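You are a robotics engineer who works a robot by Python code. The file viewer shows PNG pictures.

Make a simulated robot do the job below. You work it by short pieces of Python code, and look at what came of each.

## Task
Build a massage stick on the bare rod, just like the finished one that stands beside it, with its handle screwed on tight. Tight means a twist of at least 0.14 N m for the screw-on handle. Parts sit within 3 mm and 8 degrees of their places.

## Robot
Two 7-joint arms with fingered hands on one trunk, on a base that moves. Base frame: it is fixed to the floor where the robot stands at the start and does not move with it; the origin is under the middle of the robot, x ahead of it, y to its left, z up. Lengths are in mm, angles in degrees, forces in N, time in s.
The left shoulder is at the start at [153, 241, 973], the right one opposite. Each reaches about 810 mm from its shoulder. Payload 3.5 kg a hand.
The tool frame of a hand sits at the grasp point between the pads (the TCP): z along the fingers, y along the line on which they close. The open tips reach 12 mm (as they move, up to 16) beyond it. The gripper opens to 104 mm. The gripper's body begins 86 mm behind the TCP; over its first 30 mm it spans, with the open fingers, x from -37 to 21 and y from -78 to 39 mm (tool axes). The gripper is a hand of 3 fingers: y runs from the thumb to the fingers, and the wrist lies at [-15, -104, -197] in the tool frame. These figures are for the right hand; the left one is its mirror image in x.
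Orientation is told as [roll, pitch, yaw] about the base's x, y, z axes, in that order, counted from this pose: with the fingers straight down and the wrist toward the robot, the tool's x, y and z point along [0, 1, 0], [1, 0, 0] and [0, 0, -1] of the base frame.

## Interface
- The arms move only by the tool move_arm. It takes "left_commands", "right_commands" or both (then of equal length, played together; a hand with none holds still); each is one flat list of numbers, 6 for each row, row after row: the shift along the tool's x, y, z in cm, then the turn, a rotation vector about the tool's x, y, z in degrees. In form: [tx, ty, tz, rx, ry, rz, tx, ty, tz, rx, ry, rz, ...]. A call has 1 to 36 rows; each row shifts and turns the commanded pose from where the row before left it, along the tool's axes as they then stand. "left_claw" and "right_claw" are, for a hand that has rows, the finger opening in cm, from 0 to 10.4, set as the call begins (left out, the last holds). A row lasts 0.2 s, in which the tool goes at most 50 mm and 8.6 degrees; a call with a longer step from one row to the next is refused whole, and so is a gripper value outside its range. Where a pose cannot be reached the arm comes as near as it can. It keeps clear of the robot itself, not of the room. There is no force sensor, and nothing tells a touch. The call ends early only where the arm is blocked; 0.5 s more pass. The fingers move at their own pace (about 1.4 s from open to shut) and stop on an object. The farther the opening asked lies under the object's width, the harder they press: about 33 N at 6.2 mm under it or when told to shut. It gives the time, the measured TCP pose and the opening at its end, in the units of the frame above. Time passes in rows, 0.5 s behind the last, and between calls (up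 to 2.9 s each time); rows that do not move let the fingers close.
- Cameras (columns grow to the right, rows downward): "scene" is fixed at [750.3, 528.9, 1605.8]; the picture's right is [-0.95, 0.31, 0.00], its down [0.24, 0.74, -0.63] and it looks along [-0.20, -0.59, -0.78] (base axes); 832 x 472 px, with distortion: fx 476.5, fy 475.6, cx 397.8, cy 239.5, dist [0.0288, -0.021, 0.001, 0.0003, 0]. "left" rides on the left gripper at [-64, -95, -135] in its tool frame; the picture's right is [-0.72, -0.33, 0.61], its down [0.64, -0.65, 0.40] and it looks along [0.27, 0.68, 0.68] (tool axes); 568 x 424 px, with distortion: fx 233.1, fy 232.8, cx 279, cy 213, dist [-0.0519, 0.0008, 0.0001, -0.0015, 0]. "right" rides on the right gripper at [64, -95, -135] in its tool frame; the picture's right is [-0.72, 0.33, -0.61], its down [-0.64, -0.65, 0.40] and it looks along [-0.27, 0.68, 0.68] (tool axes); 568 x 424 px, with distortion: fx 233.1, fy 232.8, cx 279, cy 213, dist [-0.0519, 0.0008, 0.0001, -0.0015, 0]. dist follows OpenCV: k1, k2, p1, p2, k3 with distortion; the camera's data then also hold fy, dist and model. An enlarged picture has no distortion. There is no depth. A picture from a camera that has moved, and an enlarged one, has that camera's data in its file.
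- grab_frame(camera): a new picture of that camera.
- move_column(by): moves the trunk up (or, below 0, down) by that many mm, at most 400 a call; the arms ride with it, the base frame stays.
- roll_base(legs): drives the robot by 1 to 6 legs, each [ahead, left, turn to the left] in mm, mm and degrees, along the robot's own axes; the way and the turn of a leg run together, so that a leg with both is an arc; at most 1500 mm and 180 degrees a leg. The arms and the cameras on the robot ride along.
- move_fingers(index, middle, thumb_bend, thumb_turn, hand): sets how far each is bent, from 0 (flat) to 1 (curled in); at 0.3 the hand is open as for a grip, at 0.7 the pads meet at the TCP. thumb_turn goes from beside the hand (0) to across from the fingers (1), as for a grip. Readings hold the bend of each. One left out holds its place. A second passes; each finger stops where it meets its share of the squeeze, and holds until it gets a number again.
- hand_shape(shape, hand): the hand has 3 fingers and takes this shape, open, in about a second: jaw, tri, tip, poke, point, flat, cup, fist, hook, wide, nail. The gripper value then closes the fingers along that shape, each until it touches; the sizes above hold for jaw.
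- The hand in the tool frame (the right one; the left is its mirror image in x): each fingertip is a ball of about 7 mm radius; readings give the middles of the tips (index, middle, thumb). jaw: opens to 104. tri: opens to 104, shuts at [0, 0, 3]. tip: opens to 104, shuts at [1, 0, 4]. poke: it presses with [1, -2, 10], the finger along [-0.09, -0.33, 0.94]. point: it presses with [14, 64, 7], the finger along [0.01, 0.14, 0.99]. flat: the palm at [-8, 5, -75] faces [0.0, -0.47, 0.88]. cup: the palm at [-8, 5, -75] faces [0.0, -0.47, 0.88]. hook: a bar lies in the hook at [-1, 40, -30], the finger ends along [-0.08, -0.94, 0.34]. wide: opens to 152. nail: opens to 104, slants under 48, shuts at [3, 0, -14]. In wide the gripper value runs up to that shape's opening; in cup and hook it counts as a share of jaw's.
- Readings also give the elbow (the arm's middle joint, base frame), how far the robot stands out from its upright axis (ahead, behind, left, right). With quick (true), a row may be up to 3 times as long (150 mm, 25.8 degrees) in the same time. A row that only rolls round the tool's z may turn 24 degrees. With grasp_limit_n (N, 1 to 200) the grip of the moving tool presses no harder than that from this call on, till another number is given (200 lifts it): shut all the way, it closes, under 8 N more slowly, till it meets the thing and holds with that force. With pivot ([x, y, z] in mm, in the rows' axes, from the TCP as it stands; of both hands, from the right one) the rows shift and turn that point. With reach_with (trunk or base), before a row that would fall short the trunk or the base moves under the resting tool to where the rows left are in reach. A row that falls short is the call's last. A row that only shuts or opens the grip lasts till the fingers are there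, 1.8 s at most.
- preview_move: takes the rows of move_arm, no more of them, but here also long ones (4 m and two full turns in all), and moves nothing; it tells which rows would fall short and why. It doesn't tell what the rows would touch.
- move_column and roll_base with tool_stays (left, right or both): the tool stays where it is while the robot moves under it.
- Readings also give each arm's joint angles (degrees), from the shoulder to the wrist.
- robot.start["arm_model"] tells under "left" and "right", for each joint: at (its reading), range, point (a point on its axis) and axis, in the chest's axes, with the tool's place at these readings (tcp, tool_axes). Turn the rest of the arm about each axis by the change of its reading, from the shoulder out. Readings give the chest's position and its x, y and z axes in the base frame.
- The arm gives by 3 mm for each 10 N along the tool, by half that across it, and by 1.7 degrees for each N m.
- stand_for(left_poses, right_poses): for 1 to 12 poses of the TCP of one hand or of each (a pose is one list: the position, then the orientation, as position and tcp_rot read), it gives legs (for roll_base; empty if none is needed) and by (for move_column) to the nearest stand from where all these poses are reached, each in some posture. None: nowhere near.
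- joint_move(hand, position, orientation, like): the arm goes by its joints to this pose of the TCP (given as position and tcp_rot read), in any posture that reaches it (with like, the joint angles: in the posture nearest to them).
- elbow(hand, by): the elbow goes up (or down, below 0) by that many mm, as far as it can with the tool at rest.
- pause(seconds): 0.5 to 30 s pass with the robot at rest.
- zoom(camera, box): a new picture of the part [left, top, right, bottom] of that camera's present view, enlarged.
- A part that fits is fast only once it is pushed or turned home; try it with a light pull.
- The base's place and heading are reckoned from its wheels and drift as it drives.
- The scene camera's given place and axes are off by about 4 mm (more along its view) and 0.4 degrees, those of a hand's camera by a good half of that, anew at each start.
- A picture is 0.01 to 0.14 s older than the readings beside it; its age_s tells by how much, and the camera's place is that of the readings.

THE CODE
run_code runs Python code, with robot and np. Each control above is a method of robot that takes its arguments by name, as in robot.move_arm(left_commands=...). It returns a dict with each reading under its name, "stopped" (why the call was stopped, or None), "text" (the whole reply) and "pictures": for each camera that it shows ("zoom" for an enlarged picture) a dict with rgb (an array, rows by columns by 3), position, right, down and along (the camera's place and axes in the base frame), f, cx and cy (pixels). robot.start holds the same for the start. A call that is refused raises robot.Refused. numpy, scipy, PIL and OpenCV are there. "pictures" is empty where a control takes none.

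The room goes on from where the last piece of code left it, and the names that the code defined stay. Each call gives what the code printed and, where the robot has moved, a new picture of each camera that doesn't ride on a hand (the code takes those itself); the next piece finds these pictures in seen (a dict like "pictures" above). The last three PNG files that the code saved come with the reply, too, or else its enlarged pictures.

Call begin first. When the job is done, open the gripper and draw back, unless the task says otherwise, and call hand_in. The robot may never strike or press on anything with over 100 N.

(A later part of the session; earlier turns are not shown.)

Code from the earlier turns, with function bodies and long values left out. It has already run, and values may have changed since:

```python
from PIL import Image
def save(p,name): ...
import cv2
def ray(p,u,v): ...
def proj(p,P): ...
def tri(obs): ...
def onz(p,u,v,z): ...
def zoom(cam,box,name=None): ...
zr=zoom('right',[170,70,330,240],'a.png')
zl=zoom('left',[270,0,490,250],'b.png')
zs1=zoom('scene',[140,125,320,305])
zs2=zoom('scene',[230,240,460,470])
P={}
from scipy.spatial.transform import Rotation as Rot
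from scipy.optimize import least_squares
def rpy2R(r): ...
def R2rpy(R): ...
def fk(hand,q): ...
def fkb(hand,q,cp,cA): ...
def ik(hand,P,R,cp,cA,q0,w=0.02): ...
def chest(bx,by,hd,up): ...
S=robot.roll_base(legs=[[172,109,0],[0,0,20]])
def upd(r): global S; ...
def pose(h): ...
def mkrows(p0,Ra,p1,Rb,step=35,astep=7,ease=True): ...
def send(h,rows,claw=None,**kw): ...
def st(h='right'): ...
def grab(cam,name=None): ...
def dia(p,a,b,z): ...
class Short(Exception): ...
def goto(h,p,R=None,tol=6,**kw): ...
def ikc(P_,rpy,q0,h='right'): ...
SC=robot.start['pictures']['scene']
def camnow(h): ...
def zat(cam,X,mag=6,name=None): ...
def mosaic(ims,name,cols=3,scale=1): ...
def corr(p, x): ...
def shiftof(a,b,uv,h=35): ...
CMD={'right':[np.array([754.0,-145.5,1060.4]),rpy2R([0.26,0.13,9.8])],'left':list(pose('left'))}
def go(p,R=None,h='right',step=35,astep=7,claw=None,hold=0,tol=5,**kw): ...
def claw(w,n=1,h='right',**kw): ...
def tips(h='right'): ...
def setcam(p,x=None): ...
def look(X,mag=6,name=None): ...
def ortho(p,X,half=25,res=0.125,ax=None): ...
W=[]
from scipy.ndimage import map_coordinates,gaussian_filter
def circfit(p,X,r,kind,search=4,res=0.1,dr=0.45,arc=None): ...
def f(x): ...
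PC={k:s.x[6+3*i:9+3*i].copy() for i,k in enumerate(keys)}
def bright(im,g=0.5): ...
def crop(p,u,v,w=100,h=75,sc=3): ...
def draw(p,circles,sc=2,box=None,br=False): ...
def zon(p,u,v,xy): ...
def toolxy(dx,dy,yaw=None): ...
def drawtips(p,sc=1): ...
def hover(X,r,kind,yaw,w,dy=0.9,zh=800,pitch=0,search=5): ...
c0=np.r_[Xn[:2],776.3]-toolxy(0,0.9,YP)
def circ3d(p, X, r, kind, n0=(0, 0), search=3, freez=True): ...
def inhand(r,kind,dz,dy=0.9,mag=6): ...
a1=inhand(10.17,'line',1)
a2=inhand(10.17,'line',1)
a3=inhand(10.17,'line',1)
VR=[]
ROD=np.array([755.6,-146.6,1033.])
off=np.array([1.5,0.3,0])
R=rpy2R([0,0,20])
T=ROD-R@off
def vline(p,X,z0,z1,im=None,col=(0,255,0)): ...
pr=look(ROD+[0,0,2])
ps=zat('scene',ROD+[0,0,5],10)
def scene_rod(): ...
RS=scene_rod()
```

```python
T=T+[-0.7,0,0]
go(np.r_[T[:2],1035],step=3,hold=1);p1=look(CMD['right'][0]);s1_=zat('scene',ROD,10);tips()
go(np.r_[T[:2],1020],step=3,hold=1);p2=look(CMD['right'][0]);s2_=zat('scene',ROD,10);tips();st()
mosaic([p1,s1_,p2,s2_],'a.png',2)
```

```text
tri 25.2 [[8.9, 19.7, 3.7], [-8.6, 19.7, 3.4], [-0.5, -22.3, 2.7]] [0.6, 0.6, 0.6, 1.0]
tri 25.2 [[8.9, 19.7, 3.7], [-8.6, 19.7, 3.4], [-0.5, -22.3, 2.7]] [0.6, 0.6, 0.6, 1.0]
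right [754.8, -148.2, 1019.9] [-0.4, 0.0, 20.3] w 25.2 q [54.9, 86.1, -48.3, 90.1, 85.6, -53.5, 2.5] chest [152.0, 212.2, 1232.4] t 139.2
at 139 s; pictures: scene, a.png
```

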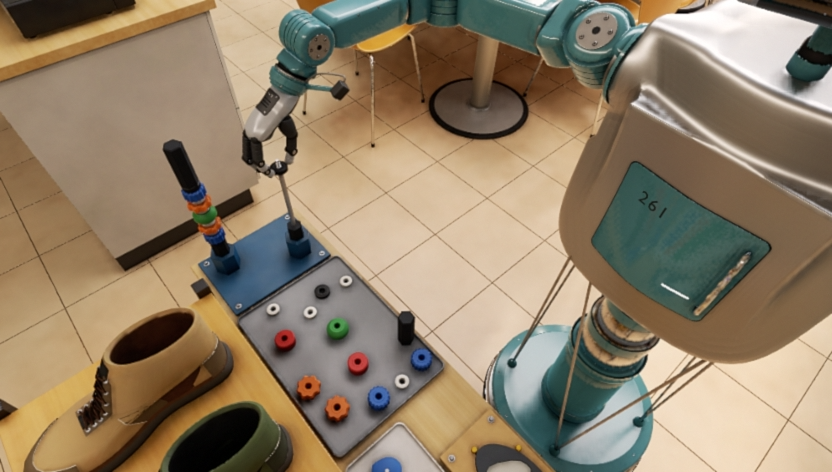

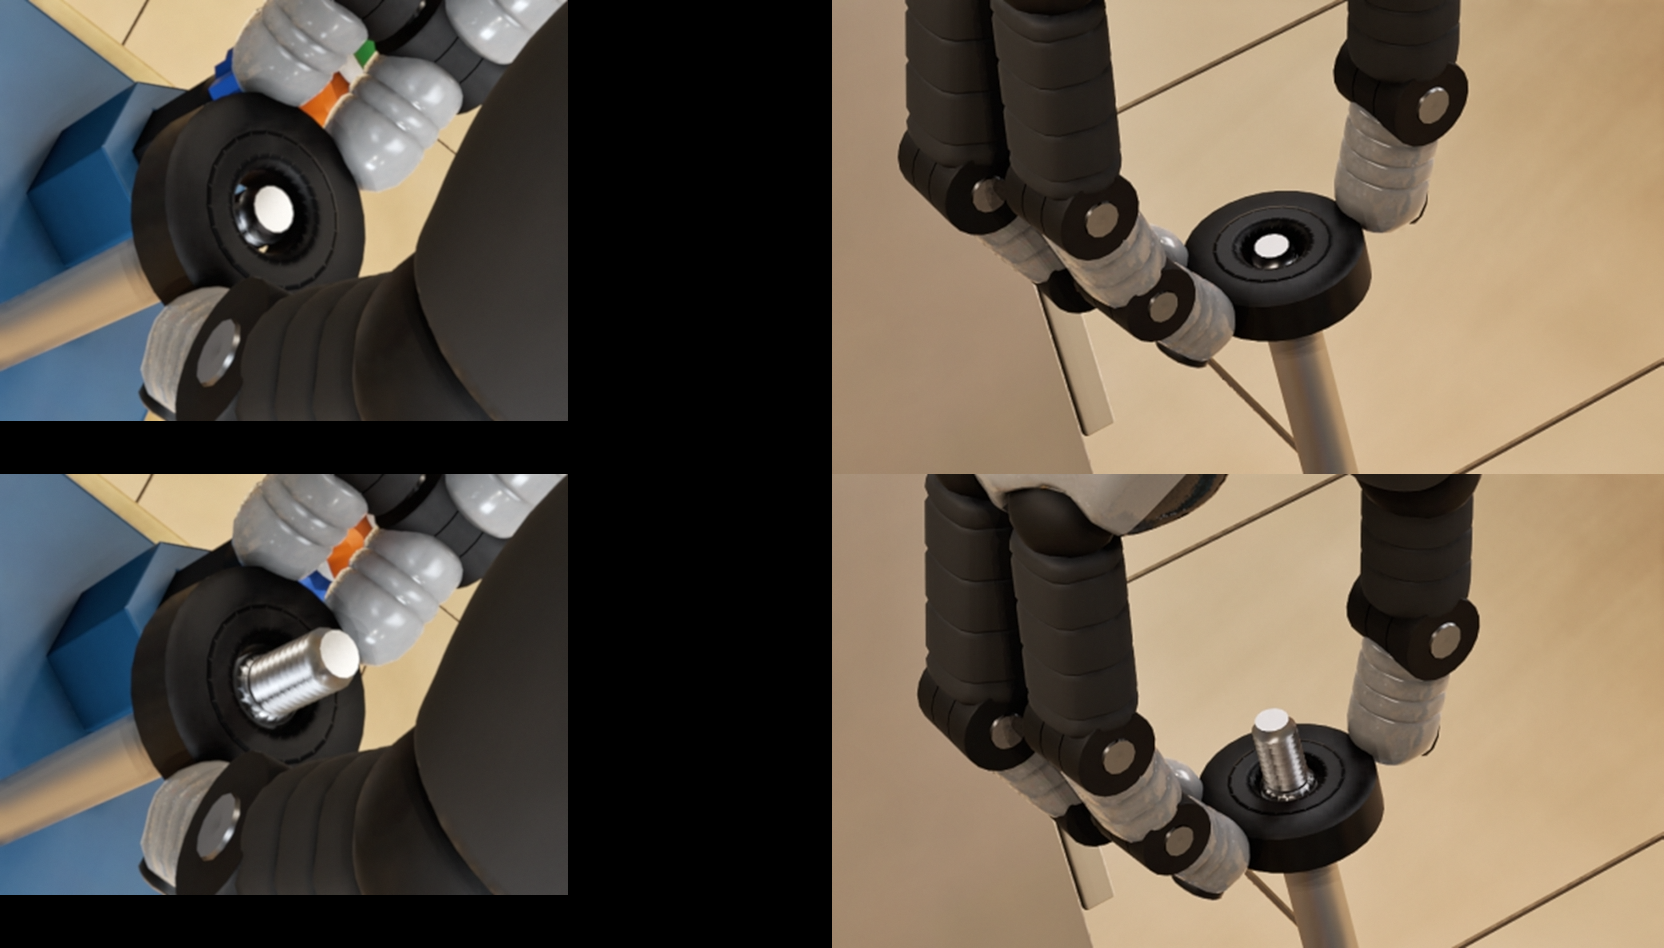

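```python
go(np.r_[T[:2],982],step=8,hold=1);tips();st()
s1_=zat('scene',ROD-[0,0,40],5)
claw(50,2);tips()
go(np.r_[T[:2],1075],step=20)
s2_=zat('scene',ROD-[0,0,165],8)
mosaic([s1_,s2_],'a.png',2)
```

```text
tri 25.2 [[8.9, 19.7, 3.7], [-8.6, 19.7, 3.4], [-0.5, -22.3, 2.7]] [0.6, 0.6, 0.6, 1.0]
right [754.2, -148.9, 983.1] [-0.4, 0.0, 20.3] w 25.2 q [50.9, 85.4, -50.8, 89.3, 84.9, -47.0, 2.6] chest [151.9, 212.2, 1232.4] t 140.6
tri 46.4 [[9.2, 31.7, 3.6], [-9.1, 32.6, 5.0], [-0.3, -33.2, 3.0]] [0.51, 0.5, 0.52, 1.0]
at 144 s; pictures: scene, a.png
```

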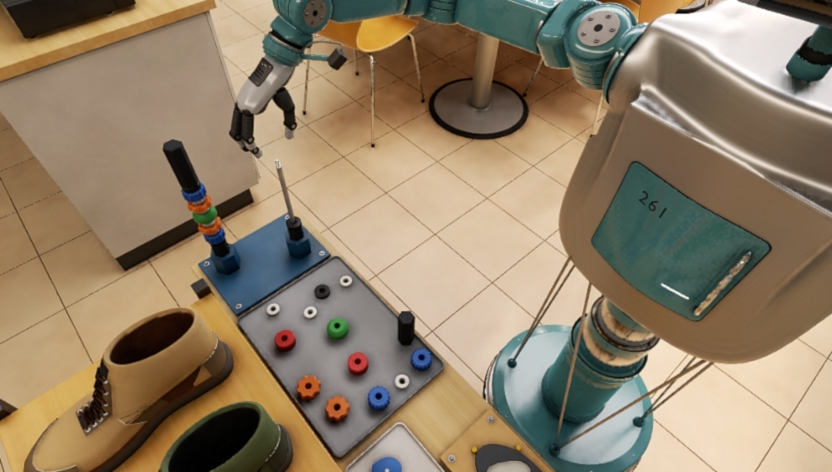

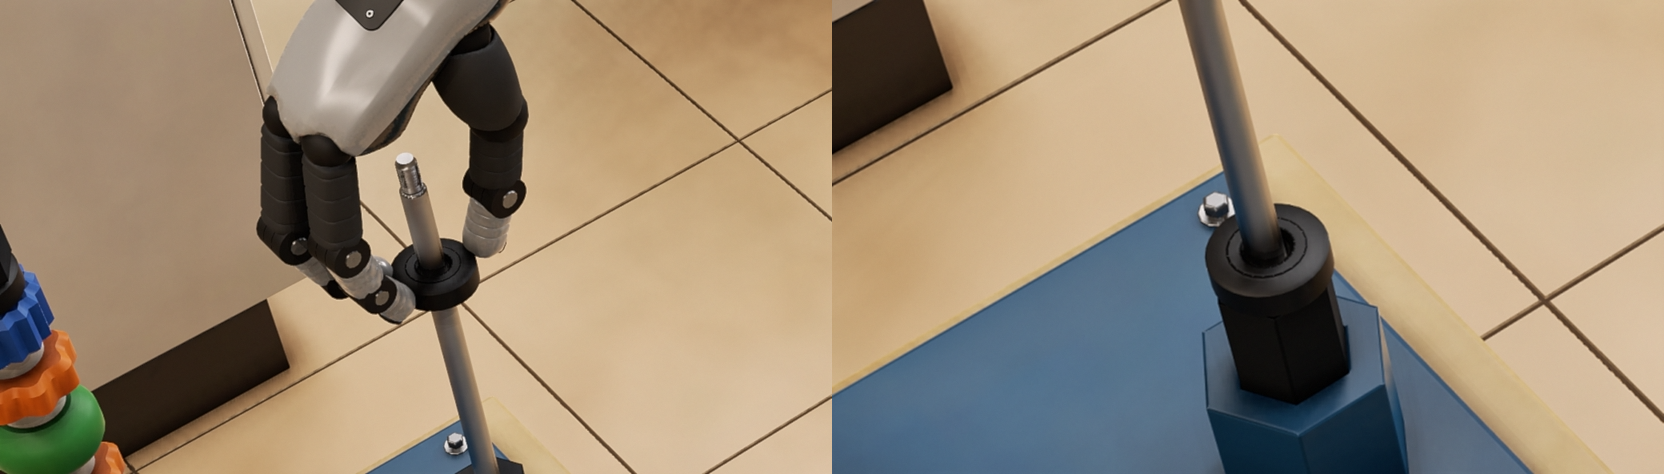

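```python
ROD=np.array([755.3,-146.7,1033.])
def totray(X,yaw,w):
    go([690,-20,1075],[0,0,20],claw=w/10)
    go(np.r_[X[:2],900],[0,0,yaw])
def pick(X,yaw,wopen,wgrip,zg,r=10.17,kind='line',force=8,dy=0.9,zh=None):
    zh=X[2]+26 if zh is None else zh
    go(np.r_[X[:2],zh]-toolxy(0,dy,yaw),[0,0,yaw],step=20,hold=2,claw=wopen/10)
    p=look(X);Xn,r_,sc,im=circfit(p,X,r,kind,search=5);print('fit',Xn,round(r_,2),round(sc,2))
    if sc<0.25: Image.fromarray(im).save('a.png');raise Short('poor fit')
    c0=np.r_[Xn[:2],zg]-toolxy(0,dy,yaw)
    go(c0+[0,0,7],step=7);go(c0,step=3,hold=1);st()
    p0=look(Xn,4)
    claw(wgrip,1,grasp_limit_n=force);claw(wgrip,3);tips()
    go(c0+[0,0,8],step=2);go(c0+[0,0,25],step=6,hold=1);tips()
    a=inhand(r,kind,zg-X[2]);
    mosaic([im,p0,a[2]],'a.png',3)
    return a
def cf(k,z): return np.r_[P[k][:2]+[1.3,0],z]
X=cf('bl1',788.3);totray(X,50,52)
a=pick(X,50,52,33,782)
```

```text
fit [687.1 233.  788.3] 10.22 0.47
right [685.4, 230.2, 782.7] [0.0, 0.4, 49.9] w 50.3 q [50.3, 34.5, -66.5, 81.5, 44.2, -44.0, 17.1] chest [153.9, 212.6, 1231.9] t 151.7
tri 34.3 [[9.5, 23.3, 2.5], [-7.8, 22.9, 3.8], [-0.1, -23.9, 3.1]] [0.58, 0.58, 0.56, 1.0]
tri 34.3 [[9.5, 23.3, 2.5], [-7.8, 22.9, 3.8], [-0.1, -23.9, 3.1]] [0.58, 0.58, 0.56, 1.0]
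in hand [ 0.36  0.39 -5.6 ] tilt [-0.07  0.77] (120, 0.048) w 34.3
at 156 s; pictures: scene, a.png
```

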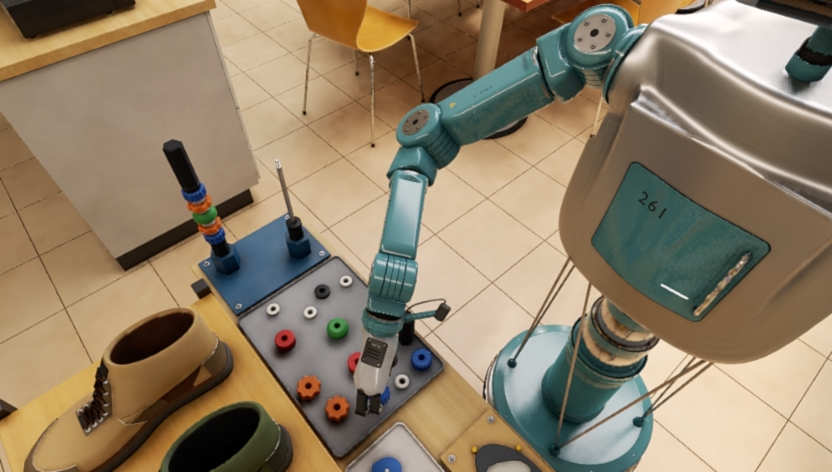

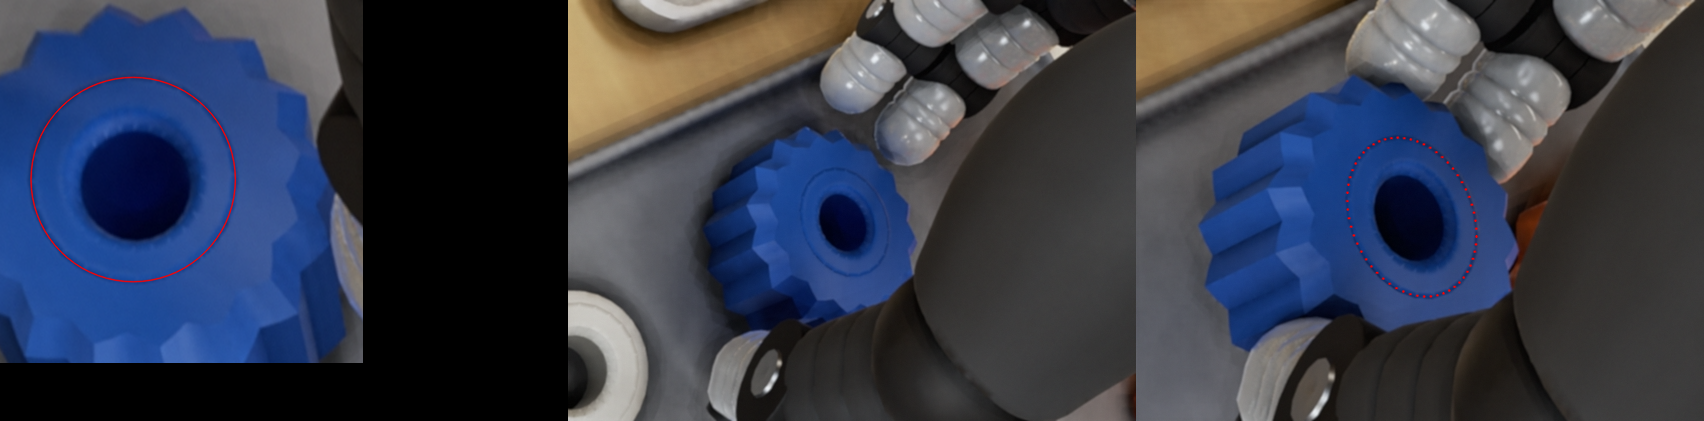

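```python
def lateral(p,Xc,axis_xy):
    # horizontal miss (vector) of the ray through Xc against a vertical axis
    o=np.array(p['position']);d=(Xc-o)[:2];d/=np.linalg.norm(d);n=np.array([-d[1],d[0]])
    return n*((Xc[:2]-axis_xy[:2])@n)
def over(thick,dz,r=10.17,kind='line'):
    global T,PRE
    t=CMD['right'][0]
    go(np.r_[t[:2],900],step=20);go([690,-20,1085],[0,0,20],step=30);go(np.r_[ROD[:2],1085],step=25,hold=1)
    c,tl,im=inhand(r,kind,dz);R=CMD['right'][1]
    nrm=Rot.from_rotvec(np.radians([tl[0],tl[1],0])).as_matrix()[:,2]
    top=R@c;mid=top-nrm*thick*0.7;T=ROD-mid
    zb=-(top[2]-thick)   # bottom below tcp
    PRE=1033+zb+3
    go(np.r_[T[:2],PRE+10],step=12);go(np.r_[T[:2],PRE],step=5,hold=1)
    pr=look(ROD+[0,0,4]);ps=zat('scene',ROD+[0,0,5+thick/2],10)
    Xs,r_,sc,im2=circfit(ps,RS+[0,-1,3+thick],r*.98,kind,search=4)
    e=lateral(ps,Xs-nrm*thick*0.7,RS);print('scene miss',e,round(r_,2),round(sc,2),'pre',round(PRE,1))
    mosaic([im,vline(pr,ROD,990,1036+thick),vline(ps,RS,990,1038+thick)[:421,132:700]],'a.png',3)
    return e
e=over(21.5,-5.6)
```

```text
in hand [ 0.06 -0.23 -4.85] tilt [-0.24 -0.25] (120, 0.045) w 33.2
scene miss [1.1  0.01] 10.26 0.4 pre 1052.6
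at 164 s; pictures: scene, a.png
```

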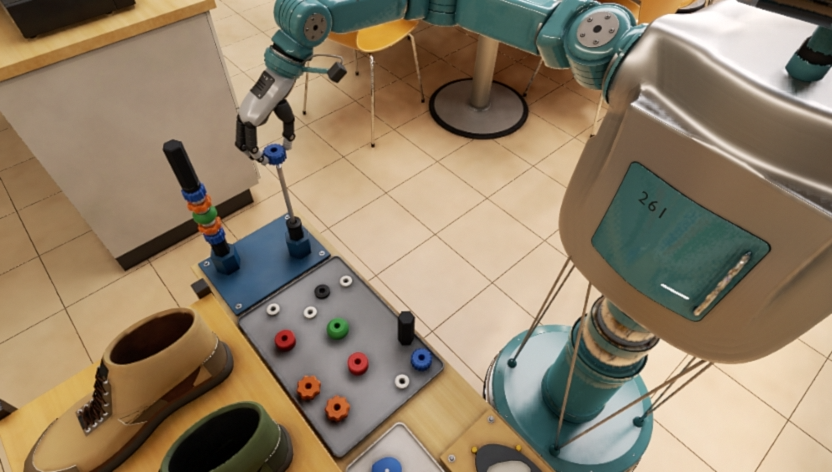

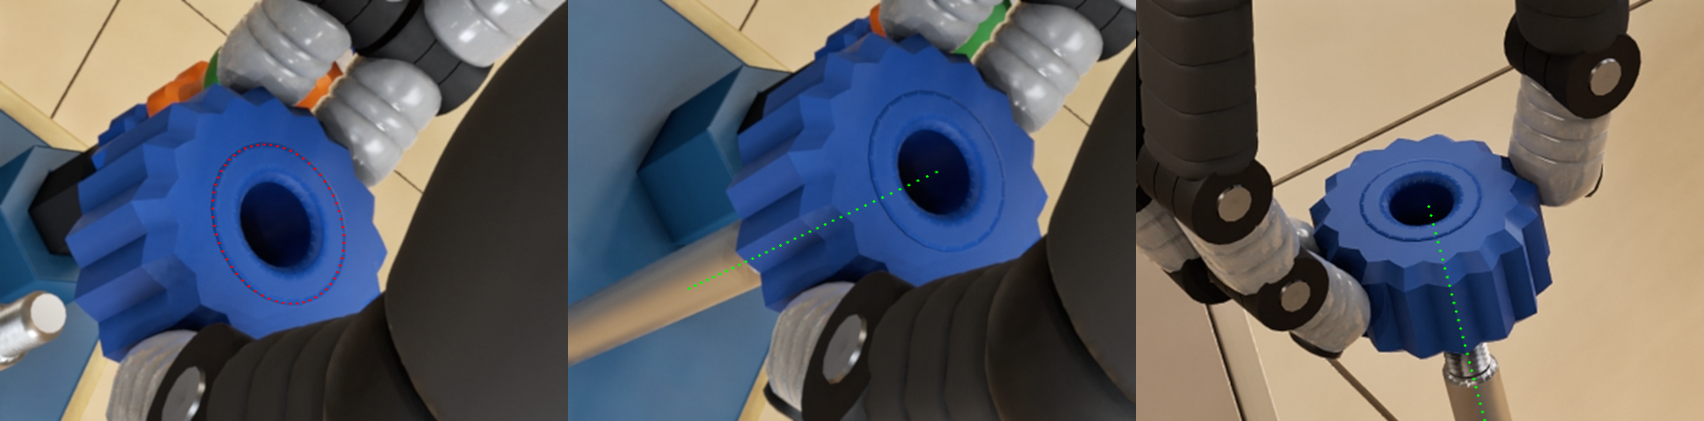

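```python
def rodfit(p,xy,z0=1000,z1=1015,rad=5.0,show=False):
    o=np.array(p['position']);d=(np.array(xy[:2])-o[:2]);d/=np.linalg.norm(d);n=np.array([-d[1],d[0]])
    ss=np.arange(-10,10,.05);zs=np.arange(z0,z1,.25)
    G=np.zeros((len(zs),len(ss),3));G[...,:2]=np.array(xy[:2])+ss[None,:,None]*n;G[...,2]=zs[:,None]
    uv=proj(p,G.reshape(-1,3)).reshape(len(zs),len(ss),2).astype(np.float32)
    im=cv2.remap(p['rgb'],uv[...,0],uv[...,1],cv2.INTER_LINEAR).astype(float)
    gr=np.linalg.norm(gaussian_filter(im,(1,2,0),order=(0,1,0)),axis=2);pr=np.sqrt(np.median(gr,0))
    best=max((np.interp(c-rr,ss,pr)+np.interp(c+rr,ss,pr),c,rr) for c in np.arange(-3.5,3.5,.05) for rr in np.arange(rad-.3,rad+.31,.05))
    return np.array(xy[:2])+n*best[1],round(best[2],2),im.astype(np.uint8)
def miss(thick,r=10.17,kind='line',gap=3):
    t,R=CMD['right']
    pr=look(ROD+[0,0,2]);ps=zat('scene',ROD+[0,0,thick/2-2],10)
    c,tl,q,im=circ3d(pr,ROD+[0,0,gap+thick],r,kind,search=4)
    nrm=Rot.from_rotvec(np.radians([tl[0],tl[1],0])).as_matrix()[:,2]
    Xs,r_,sc,im2=circfit(ps,RS+[0,-1,gap+thick],r*.99,kind,search=4)
    ar,rr,i1=rodfit(pr,ROD,992,1006);as_,rs,i2=rodfit(ps,RS,1003,1017)
    e1=lateral(pr,c-nrm*thick*.7,ar);e2=lateral(ps,Xs-nrm*thick*.7,as_)
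    ns=[]
    for p_,a_ in ((pr,ar),(ps,as_)):
        d=a_-np.array(p_['position'])[:2];d/=np.linalg.norm(d);ns.append([-d[1],d[0]])
    ns=np.array(ns);e=np.linalg.solve(ns,[ns[0]@e1,ns[1]@e2])
    print('rod',ar,rr,as_,rs,'| tilt',tl,q,round(sc,2),'| miss',e)
    return e,[vline(pr,ar,990,1036+thick,im),vline(ps,as_,990,1038+thick)[26:447,132:700]]
e,ims=miss(21.5);mosaic(ims,'a.png',2)
```

```text
rod [ 755.54 -145.68] 5.1 [ 753.02 -143.58] 4.85 | tilt [-1.13 -1.06] (119, 0.028) 0.4 | miss [ 1.08 -1.38]
at 164 s; pictures: a.png
```

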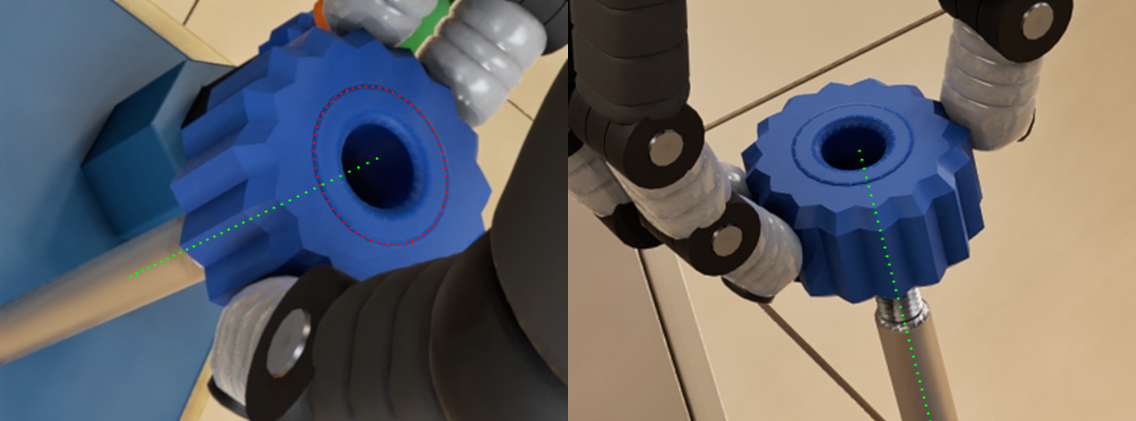

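```python
pr=look(ROD+[0,0,-10]);ps=zat('scene',ROD+[0,0,-5],10)
ar,rr,i1=rodfit(pr,ROD,970,1010);as_,rs,i2=rodfit(ps,RS,1000,1017);print(ar,rr,as_,rs)
for i in (i1,i2): i[::4,[100,200,300]]=(0,255,0)
mosaic([cv2.resize(i1,(800,320)),cv2.resize(i2,(800,320))],'a.png',2)
```

```text
[ 755.55 -145.63] 5.05 [ 753.02 -143.58] 4.85
at 164 s; pictures: a.png
```

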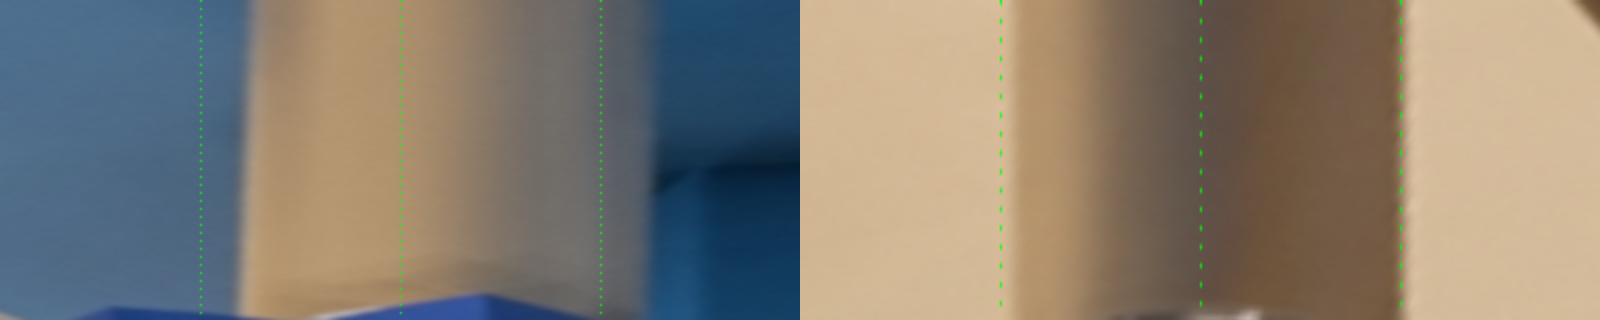

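```python
def align(thick,r=10.17,kind='line',n=4,tol=0.55):
    for i in range(n):
        e,ims=miss(thick,r,kind)
        if np.linalg.norm(e)<tol: return ims
        if np.linalg.norm(e)>4: mosaic(ims,'a.png',2);raise Short('big miss')
        go(CMD['right'][0]-np.r_[e*0.9,0],hold=1)
    return ims
def thread(thick,zend,wopen,ims=[]):
    t=CMD['right'][0].copy()
    go(t-[0,0,26],step=3,hold=1);tips()
    s1_=zat('scene',ROD,8)
    e=pose('right')[0]-CMD['right'][0]
    if e[2]>2.5: mosaic([s1_],'a.png',1);raise Short('held up')
    go(np.r_[t[:2],zend],step=7,hold=1);tips()
    s2_=zat('scene',ROD-[0,0,30],6)
    claw(wopen,2)
    go(np.r_[t[:2],1075],step=20)
    s3_=zat('scene',ROD-[0,0,90],4)
    mosaic([s1_['rgb'][:,166:666],s2_['rgb'][:,166:666],s3_['rgb'][:,166:666]],'b.png',3)
ims=align(21.5);mosaic(ims,'a.png',2)
thread(21.5,982,56)
```

```text
rod [ 755.54 -145.68] 5.1 [ 753.02 -143.58] 4.85 | tilt [-1.15 -1.09] (118, 0.031) 0.4 | miss [ 1.08 -1.39]
rod [ 755.72 -144.95] 5.1 [ 753.02 -143.58] 4.85 | tilt [-0.82 -1.65] (120, 0.028) 0.4 | miss [-0.  -0.9]
rod [ 755.76 -144.86] 5.1 [ 753.02 -143.58] 4.85 | tilt [-0.92  0.33] (119, 0.047) 0.52 | miss [-0.23  0.23]
tri 32.7 [[9.4, 24.0, 3.8], [-7.7, 22.9, 4.8], [-0.1, -26.0, 2.9]] [0.57, 0.58, 0.57, 1.0]
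tri 32.7 [[9.4, 24.0, 3.8], [-7.7, 22.9, 4.8], [-0.1, -26.0, 2.9]] [0.57, 0.58, 0.57, 1.0]
at 172 s; pictures: scene, a.png, b.png
```

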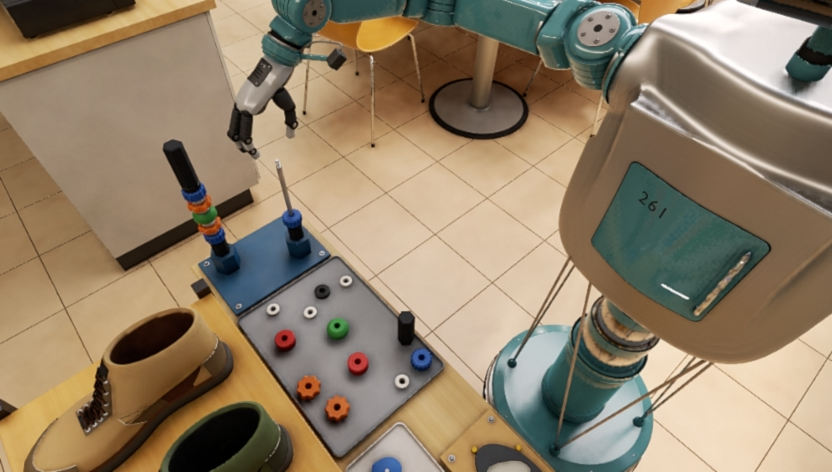

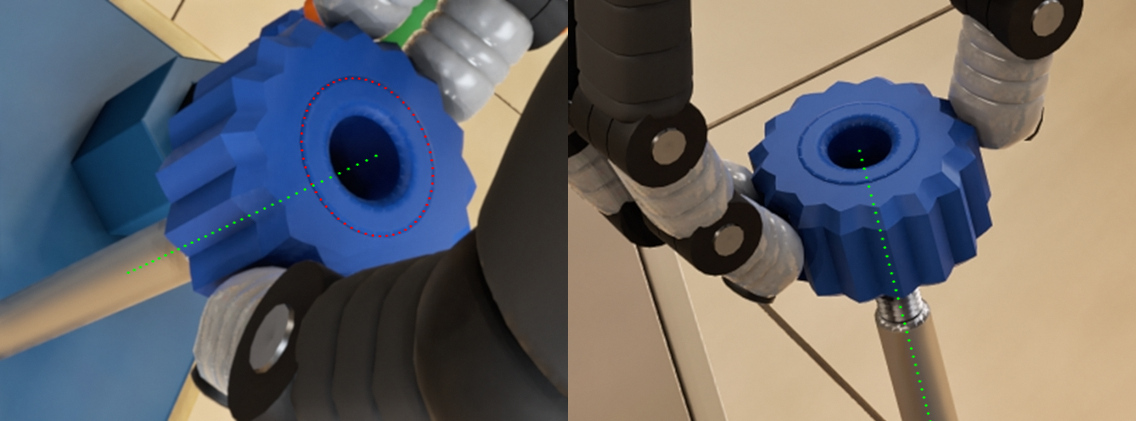

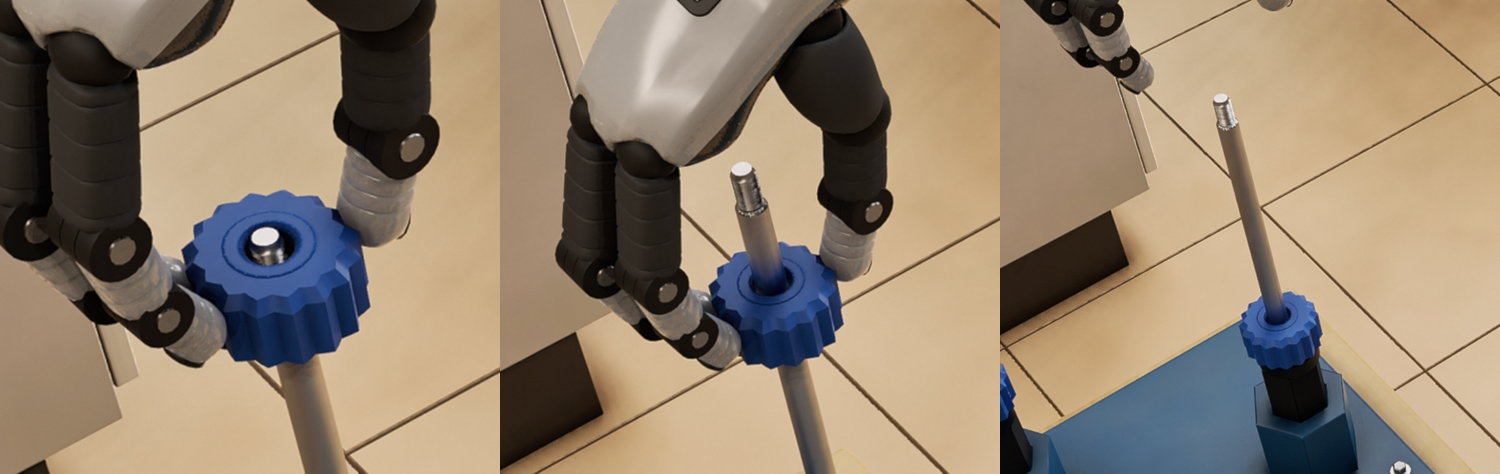

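```python
ROD=np.array([755.1,-146.0,1033.])
def pick(X,yaw,wopen,wgrip,zg,r=10.17,kind='line',force=8,dy=0.9,zh=None,pitch=0):
    zh=X[2]+26 if zh is None else zh
    go(np.r_[X[:2],zh]-toolxy(0,dy,yaw),[0,pitch,yaw],step=20,hold=2,claw=wopen/10)
    p=look(X);Xn,r_,sc,im=circfit(p,X,r,kind,search=5.5);print('fit',Xn,round(r_,2),round(sc,2))
    if sc<0.25: Image.fromarray(im).save('a.png');raise Short('poor fit')
    c0=np.r_[Xn[:2],zg]-toolxy(0,dy,yaw)
    go(c0+[0,0,7],step=7);go(c0,step=3,hold=1);st()
    p0=look(Xn,4)
    claw(wgrip,1,grasp_limit_n=force);claw(wgrip,3);tips()
    go(c0+[0,0,8],step=2);go(c0+[0,0,25],step=6,hold=1);tips()
    try:
        a=inhand(r,kind,zg-X[2])
    except Exception as ex:
        print(ex);a=(None,None,look(CMD['right'][0],4)['rgb'])
    mosaic([im,p0,a[2]],'a.png',3)
    return a
def over(thick,dz,r=10.17,kind='line',pitch=0):
    t=CMD['right'][0]
    go(np.r_[t[:2],900],step=20);go([690,-20,1085],[0,pitch,20],step=30);go(np.r_[ROD[:2],1085],step=25,hold=1)
    c,tl,im=inhand(r,kind,dz);R=CMD['right'][1]
    if np.linalg.norm(tl)>6: Image.fromarray(im).save('a.png');raise Short('tilted')
    if np.linalg.norm(tl)>2: 
        R=Rot.from_rotvec(-np.radians([tl[0],tl[1],0])).as_matrix()@R
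    top=R@c;T=ROD-top
    PRE=1033+thick-top[2]+3
    go(np.r_[T[:2],PRE+10],R,step=12);go(np.r_[T[:2],PRE],step=5,hold=1)
X=np.r_[PC['w2'][:2],775.6];totray(X,0,36)
a=pick(X,0,36,19.5,776.2,12.45,'out',pitch=-2,dy=1.1)
```

```text
fit [765.95  20.14 775.6 ] 12.46 0.6
right [764.9, 18.0, 777.0] [-0.3, -1.7, 0.3] w 35.4 q [41.6, 49.1, -57.3, 80.1, 23.7, -49.4, 62.4] chest [153.0, 210.5, 1235.6] t 179.0
tri 21.2 [[8.6, 18.9, 4.7], [-8.4, 16.1, 4.0], [-0.1, -16.6, 3.5]] [0.62, 0.62, 0.62, 1.0]
tri 20.3 [[8.6, 16.4, 3.2], [-8.4, 16.1, 4.0], [-0.1, -16.6, 3.5]] [0.63, 0.62, 0.63, 1.0]
in hand [-0.28  2.11  2.17] tilt [-0.22  3.52] (64, 0.05) w 20.3
at 184 s; pictures: scene, a.png
```

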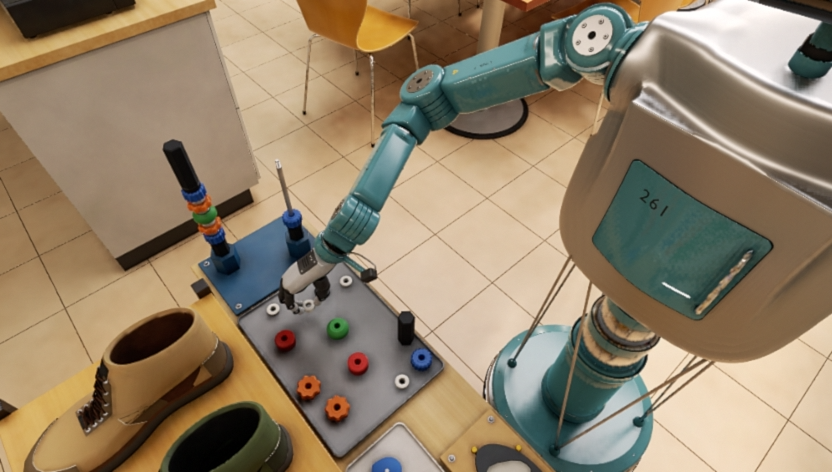

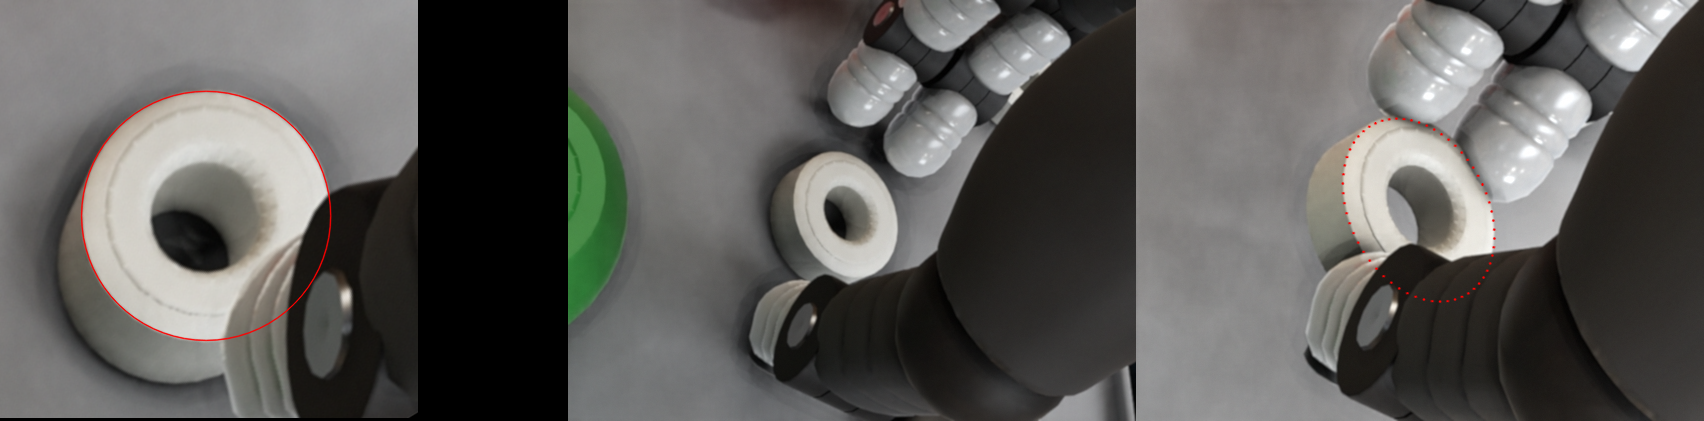

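```python
t=CMD['right'][0]
go(np.r_[t[:2],900],step=20);go([690,-20,1085],[0,-2,20],step=30);go(np.r_[ROD[:2],1070],step=25,hold=1)
c,tl,im=inhand(12.45,'out',1.5)
ps=zat('scene',RS+[0,0,36],10)
o=circ3d(ps,RS+[0,-1,35.5],12.35,'out',search=5);print(o[:3])
mosaic([im,o[3]],'a.png',2)
```

```text
in hand [0.23 1.16 2.71] tilt [-1.91  1.59] (55, 0.092) w 18.5
(array([ 755.38, -168.1 , 1048.73]), array([-0.03,  0.49]), (51, 0.042))
at 189 s; pictures: scene, a.png
```

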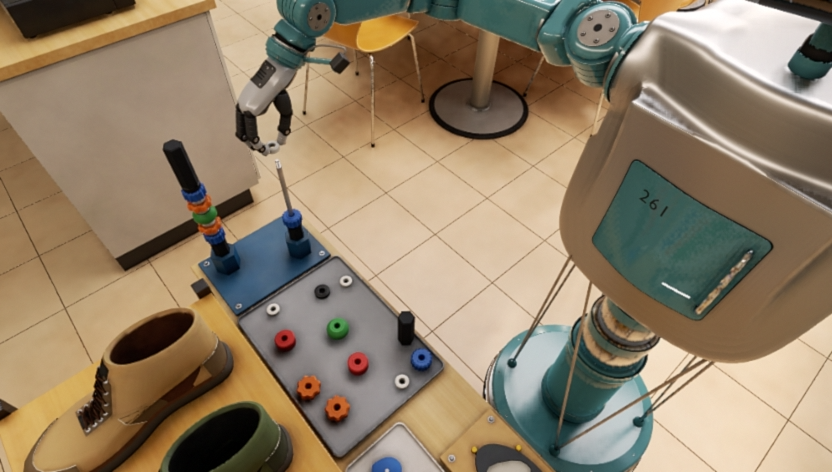

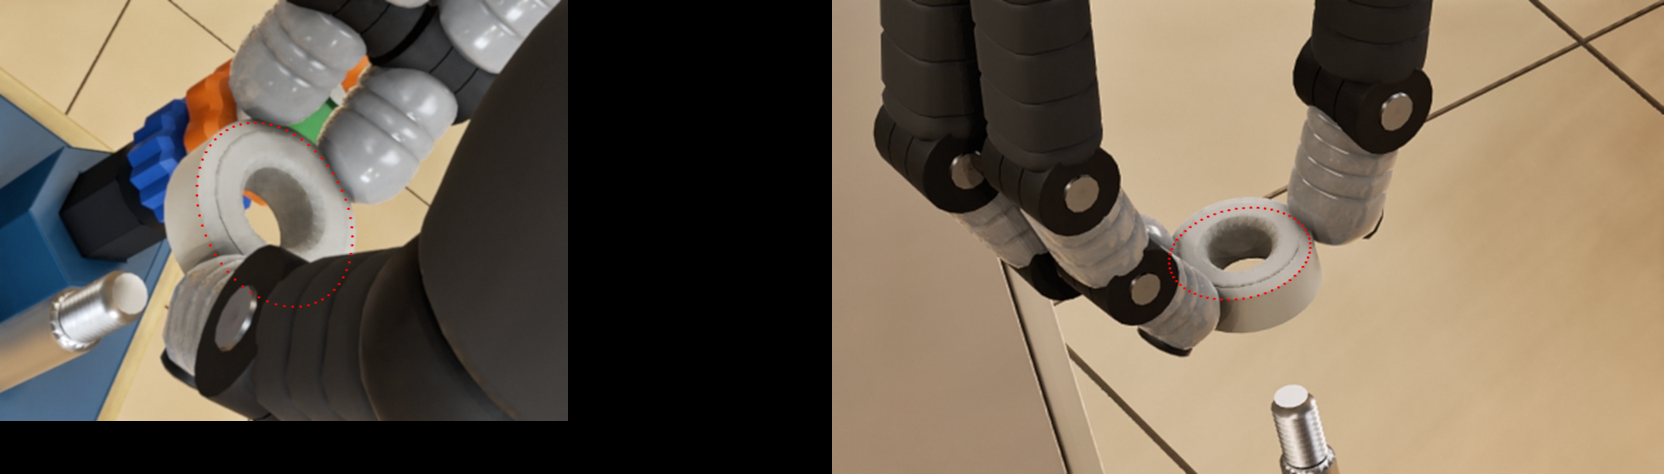

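```python
def views(thick,gap=3,half=16):
    global VW
    pr=look(ROD+[0,0,2]);ps=zat('scene',ROD+[0,0,thick/2-2],10)
    ar,rr,_=rodfit(pr,ROD,992,1006);as_,rs,_=rodfit(ps,RS,1003,1017)
    out=[];VW=[]
    for p_,a_,zt in ((pr,ar,1033+gap+thick),(ps,as_,1034.4+gap+thick)):
        d=a_-np.array(p_['position'])[:2];d/=np.linalg.norm(d);ex=np.array([d[1],-d[0],0]);ey=-np.r_[d,0]
        im=ortho(p_,np.r_[a_,zt],half,0.08,(ex,ey)).copy();n=im.shape[0]
        lab=cv2.cvtColor(im,cv2.COLOR_RGB2LAB);lab[...,0]=cv2.createCLAHE(2.5,(2,2)).apply(lab[...,0]);raw=im;im=cv2.cvtColor(lab,cv2.COLOR_LAB2RGB)
        im[::6,n//2]=(0,255,0);out.append(im);VW.append((ex[:2],raw))
    print('rod',ar,rr,as_,rs)
    return out,pr,ps
def symfit(raw,rmax=11.0):
    # circle centre by hole edge + groove, in the rectified picture (mm right, mm down)
    g=np.log(gaussian_filter(raw.astype(float).mean(2),1.3)+12);n=g.shape[0];c0=(n-1)/2;res=.08
    th=np.linspace(0,2*np.pi,90,endpoint=False);cs,sn=np.cos(th),np.sin(th)
    gx,gy=np.meshgrid(np.arange(-3.5,3.5,.1),np.arange(-4,4,.1))
    f=lambda q:map_coordinates(g,[c0+(gy[...,None]+q*sn)/res,c0+(gx[...,None]+q*cs)/res],order=1,mode='nearest')
    best=(-9,)
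    for r in np.arange(9.9,10.45,.1):
        v=np.minimum(f(r+.4),f(r-.4))-f(r);v=np.maximum(v,-0.005);v=(v/(np.abs(v)+0.015)).mean(-1);i=v.argmax()
        if v.flat[i]>best[0]: best=(v.flat[i],gx.flat[i],gy.flat[i],r)
    return best
def missw(thick,gap=3):
    out,pr,ps=views(thick,gap);m=[]
    for (ex,raw),im in zip(VW,out):
        sc,x,y,r=symfit(raw);m.append(x);n=im.shape[0];print('  fit',round(sc,2),round(x,2),round(y,2),round(r,2))
        for a_ in np.linspace(0,2*np.pi,24,endpoint=False):
            for rr in (r,5.6): cv2.circle(im,(int(n/2+(x+rr*np.cos(a_))/.08),int(n/2+(y+rr*np.sin(a_))/.08)),1,(255,0,0),-1)
    e=np.linalg.solve(np.array([VW[0][0],VW[1][0]]),m);print('  miss',e)
    return e,out+[ps['rgb'][37:437,216:616]]
R=CMD['right'][1];T=ROD-R@np.array([0,0.8,2.5])
go(np.r_[T[:2],1057],step=8);go(np.r_[T[:2],1047.5],step=5,hold=1)
e,ims=missw(9);mosaic(ims,'a.png',3);tips()
```

```text
rod [ 755.11 -145.95] 5.1 [ 753.02 -143.58] 4.85
  fit 0.05 -3.4 0.4 10.4
  fit 0.02 -0.6 3.1 9.9
  miss [0.59 3.35]
tri 19.3 [[8.7, 17.1, 4.3], [-8.7, 16.3, 3.9], [0.1, -18.1, 3.0]] [0.63, 0.63, 0.63, 1.0]
at 191 s; pictures: scene, a.png
```

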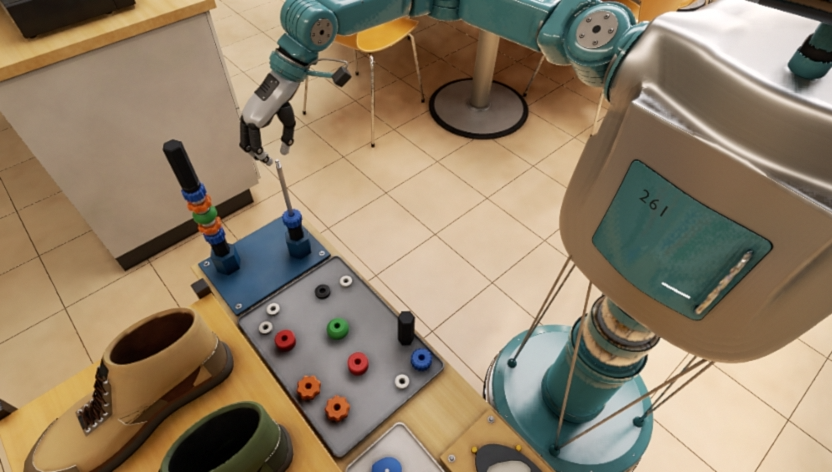

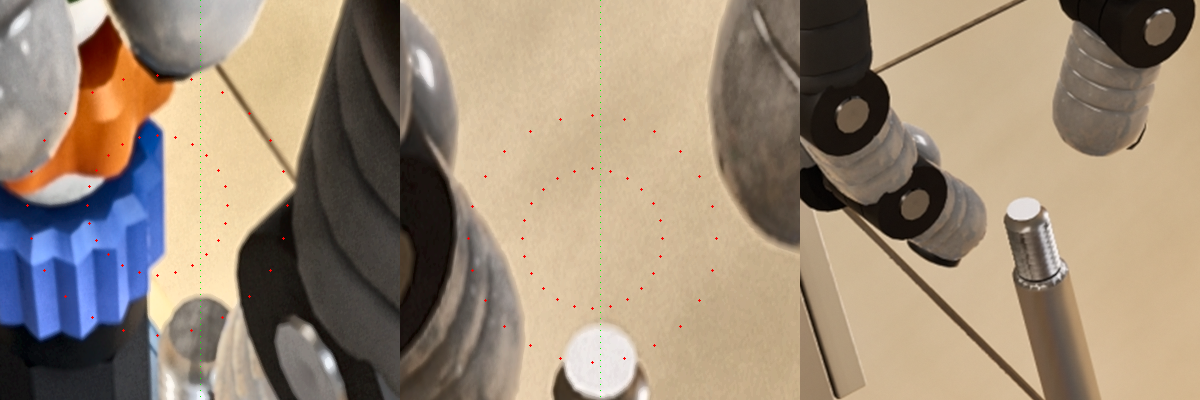

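```python
go(np.r_[CMD['right'][0][:2],1075],claw=3.6)
zt=zoom('scene',[230,240,460,470],'a.png')
z=zat('scene',[840,15,776],10,'b.png')
print(onz(z,416,237,779))
```

```text
[840.13  16.57 779.  ]
at 192 s; pictures: scene, a.png, b.png
```

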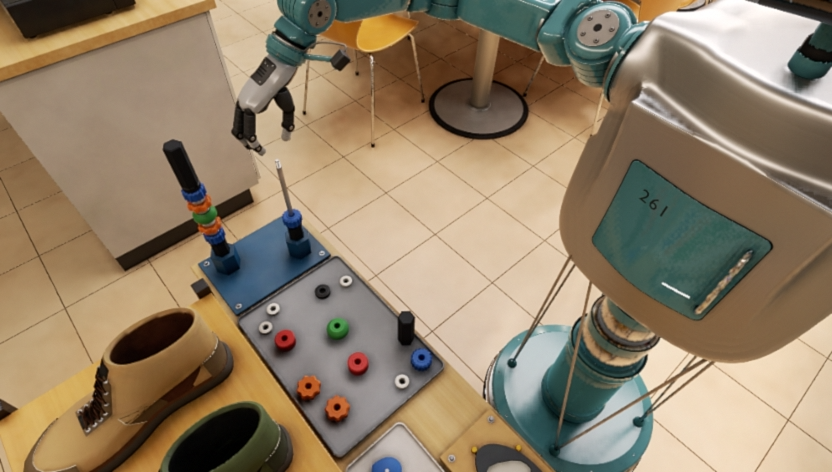

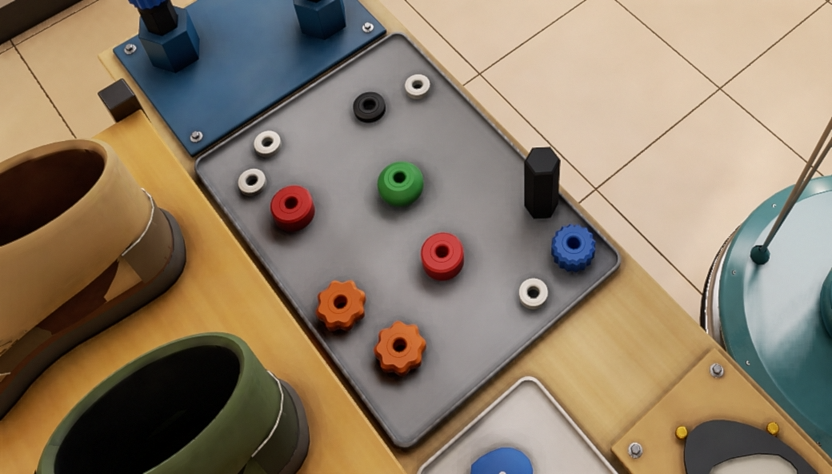

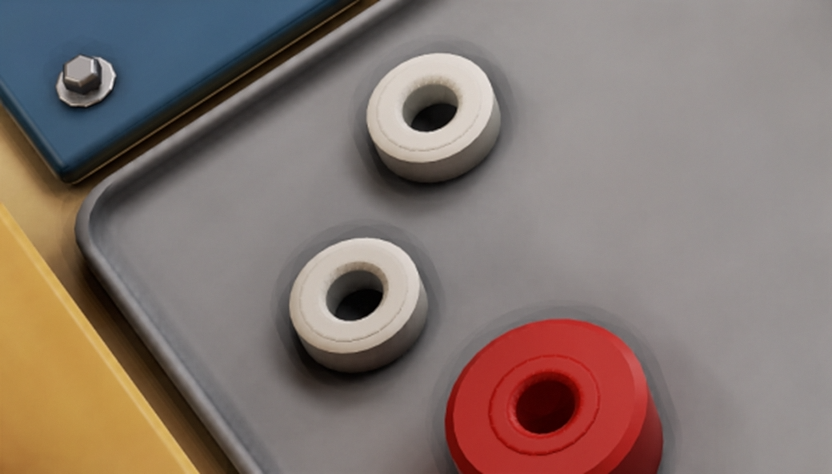

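```python
print('post',tri([(zs1,337,421),(zr,193,56),(zl,161,131)]))
print('shelf corner',tri([(zs2,141,109),(zr,166,84),(zl,168,149)]))
print('w5',onz(z,358,295,779),'w1',onz(z,430,107,779))
for zz_ in [700,800]: print([onz(SC,*uv_,zz_).round() for uv_ in [(213,295),(340,468)]])
for nm,pp,yy in [('w5',[856,29,776],-10),('w5',[856,29,776],20),('w1',[834,-11,776],-10),('or1',[799,170,780],20)]:
    print(nm,yy,ikc(pp,[0,-2,yy],S['right_joint angles']))
```

```text
post (array([928.38,  -1.36, 924.75]), [0.4, 4.2, 4.0])
shelf corner (array([915.44,   3.49, 896.  ]), [3.6, 3.1, 1.8])
w5 [852.71  25.66 779.  ] w1 [832.95 -11.59 779.  ]
[array([ 961., -140.,  700.]), array([779., 295., 700.])]
[array([938., -66., 800.]), array([776., 321., 800.])]
w5 -10 (array([ 55.67,  30.7 , -56.51,  43.29,  26.52, -44.03,  54.81]), np.float64(0.029029427140051488))
w5 20 (array([ 57.04,  33.03, -56.  ,  35.11,  67.17, -30.9 ,  -6.25]), np.float64(0.03551403827088824))
w1 -10 (array([ 48.12,  38.81, -50.73,  55.81,  25.3 , -46.55,  55.  ]), np.float64(0.02711828826521401))
or1 20 (array([ 51.45,  27.41, -55.8 ,  58.98,  30.94, -43.29,  33.91]), np.float64(0.022914921443053213))
at 192 s; pictures: none, as the robot has not moved
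```

```python
go([690,-20,1075],[0,0,20]);go([720,-30,930],[0,-15,20],hold=1)
def full():
    p=grab('right');p['tcp'],p['R']=CMD['right'][0].copy(),CMD['right'][1].copy();return setcam(p)
f1=look([860,80,860],2)
go([740,60,830],[0,-15,10],hold=1)
f2=look([860,80,860],2)
sz=zoom('scene',[170,255,370,470])
mosaic([f1,f2],'a.png',2);save(sz,'b.png')
```

```text
at 196 s; pictures: scene, a.png, b.png
```

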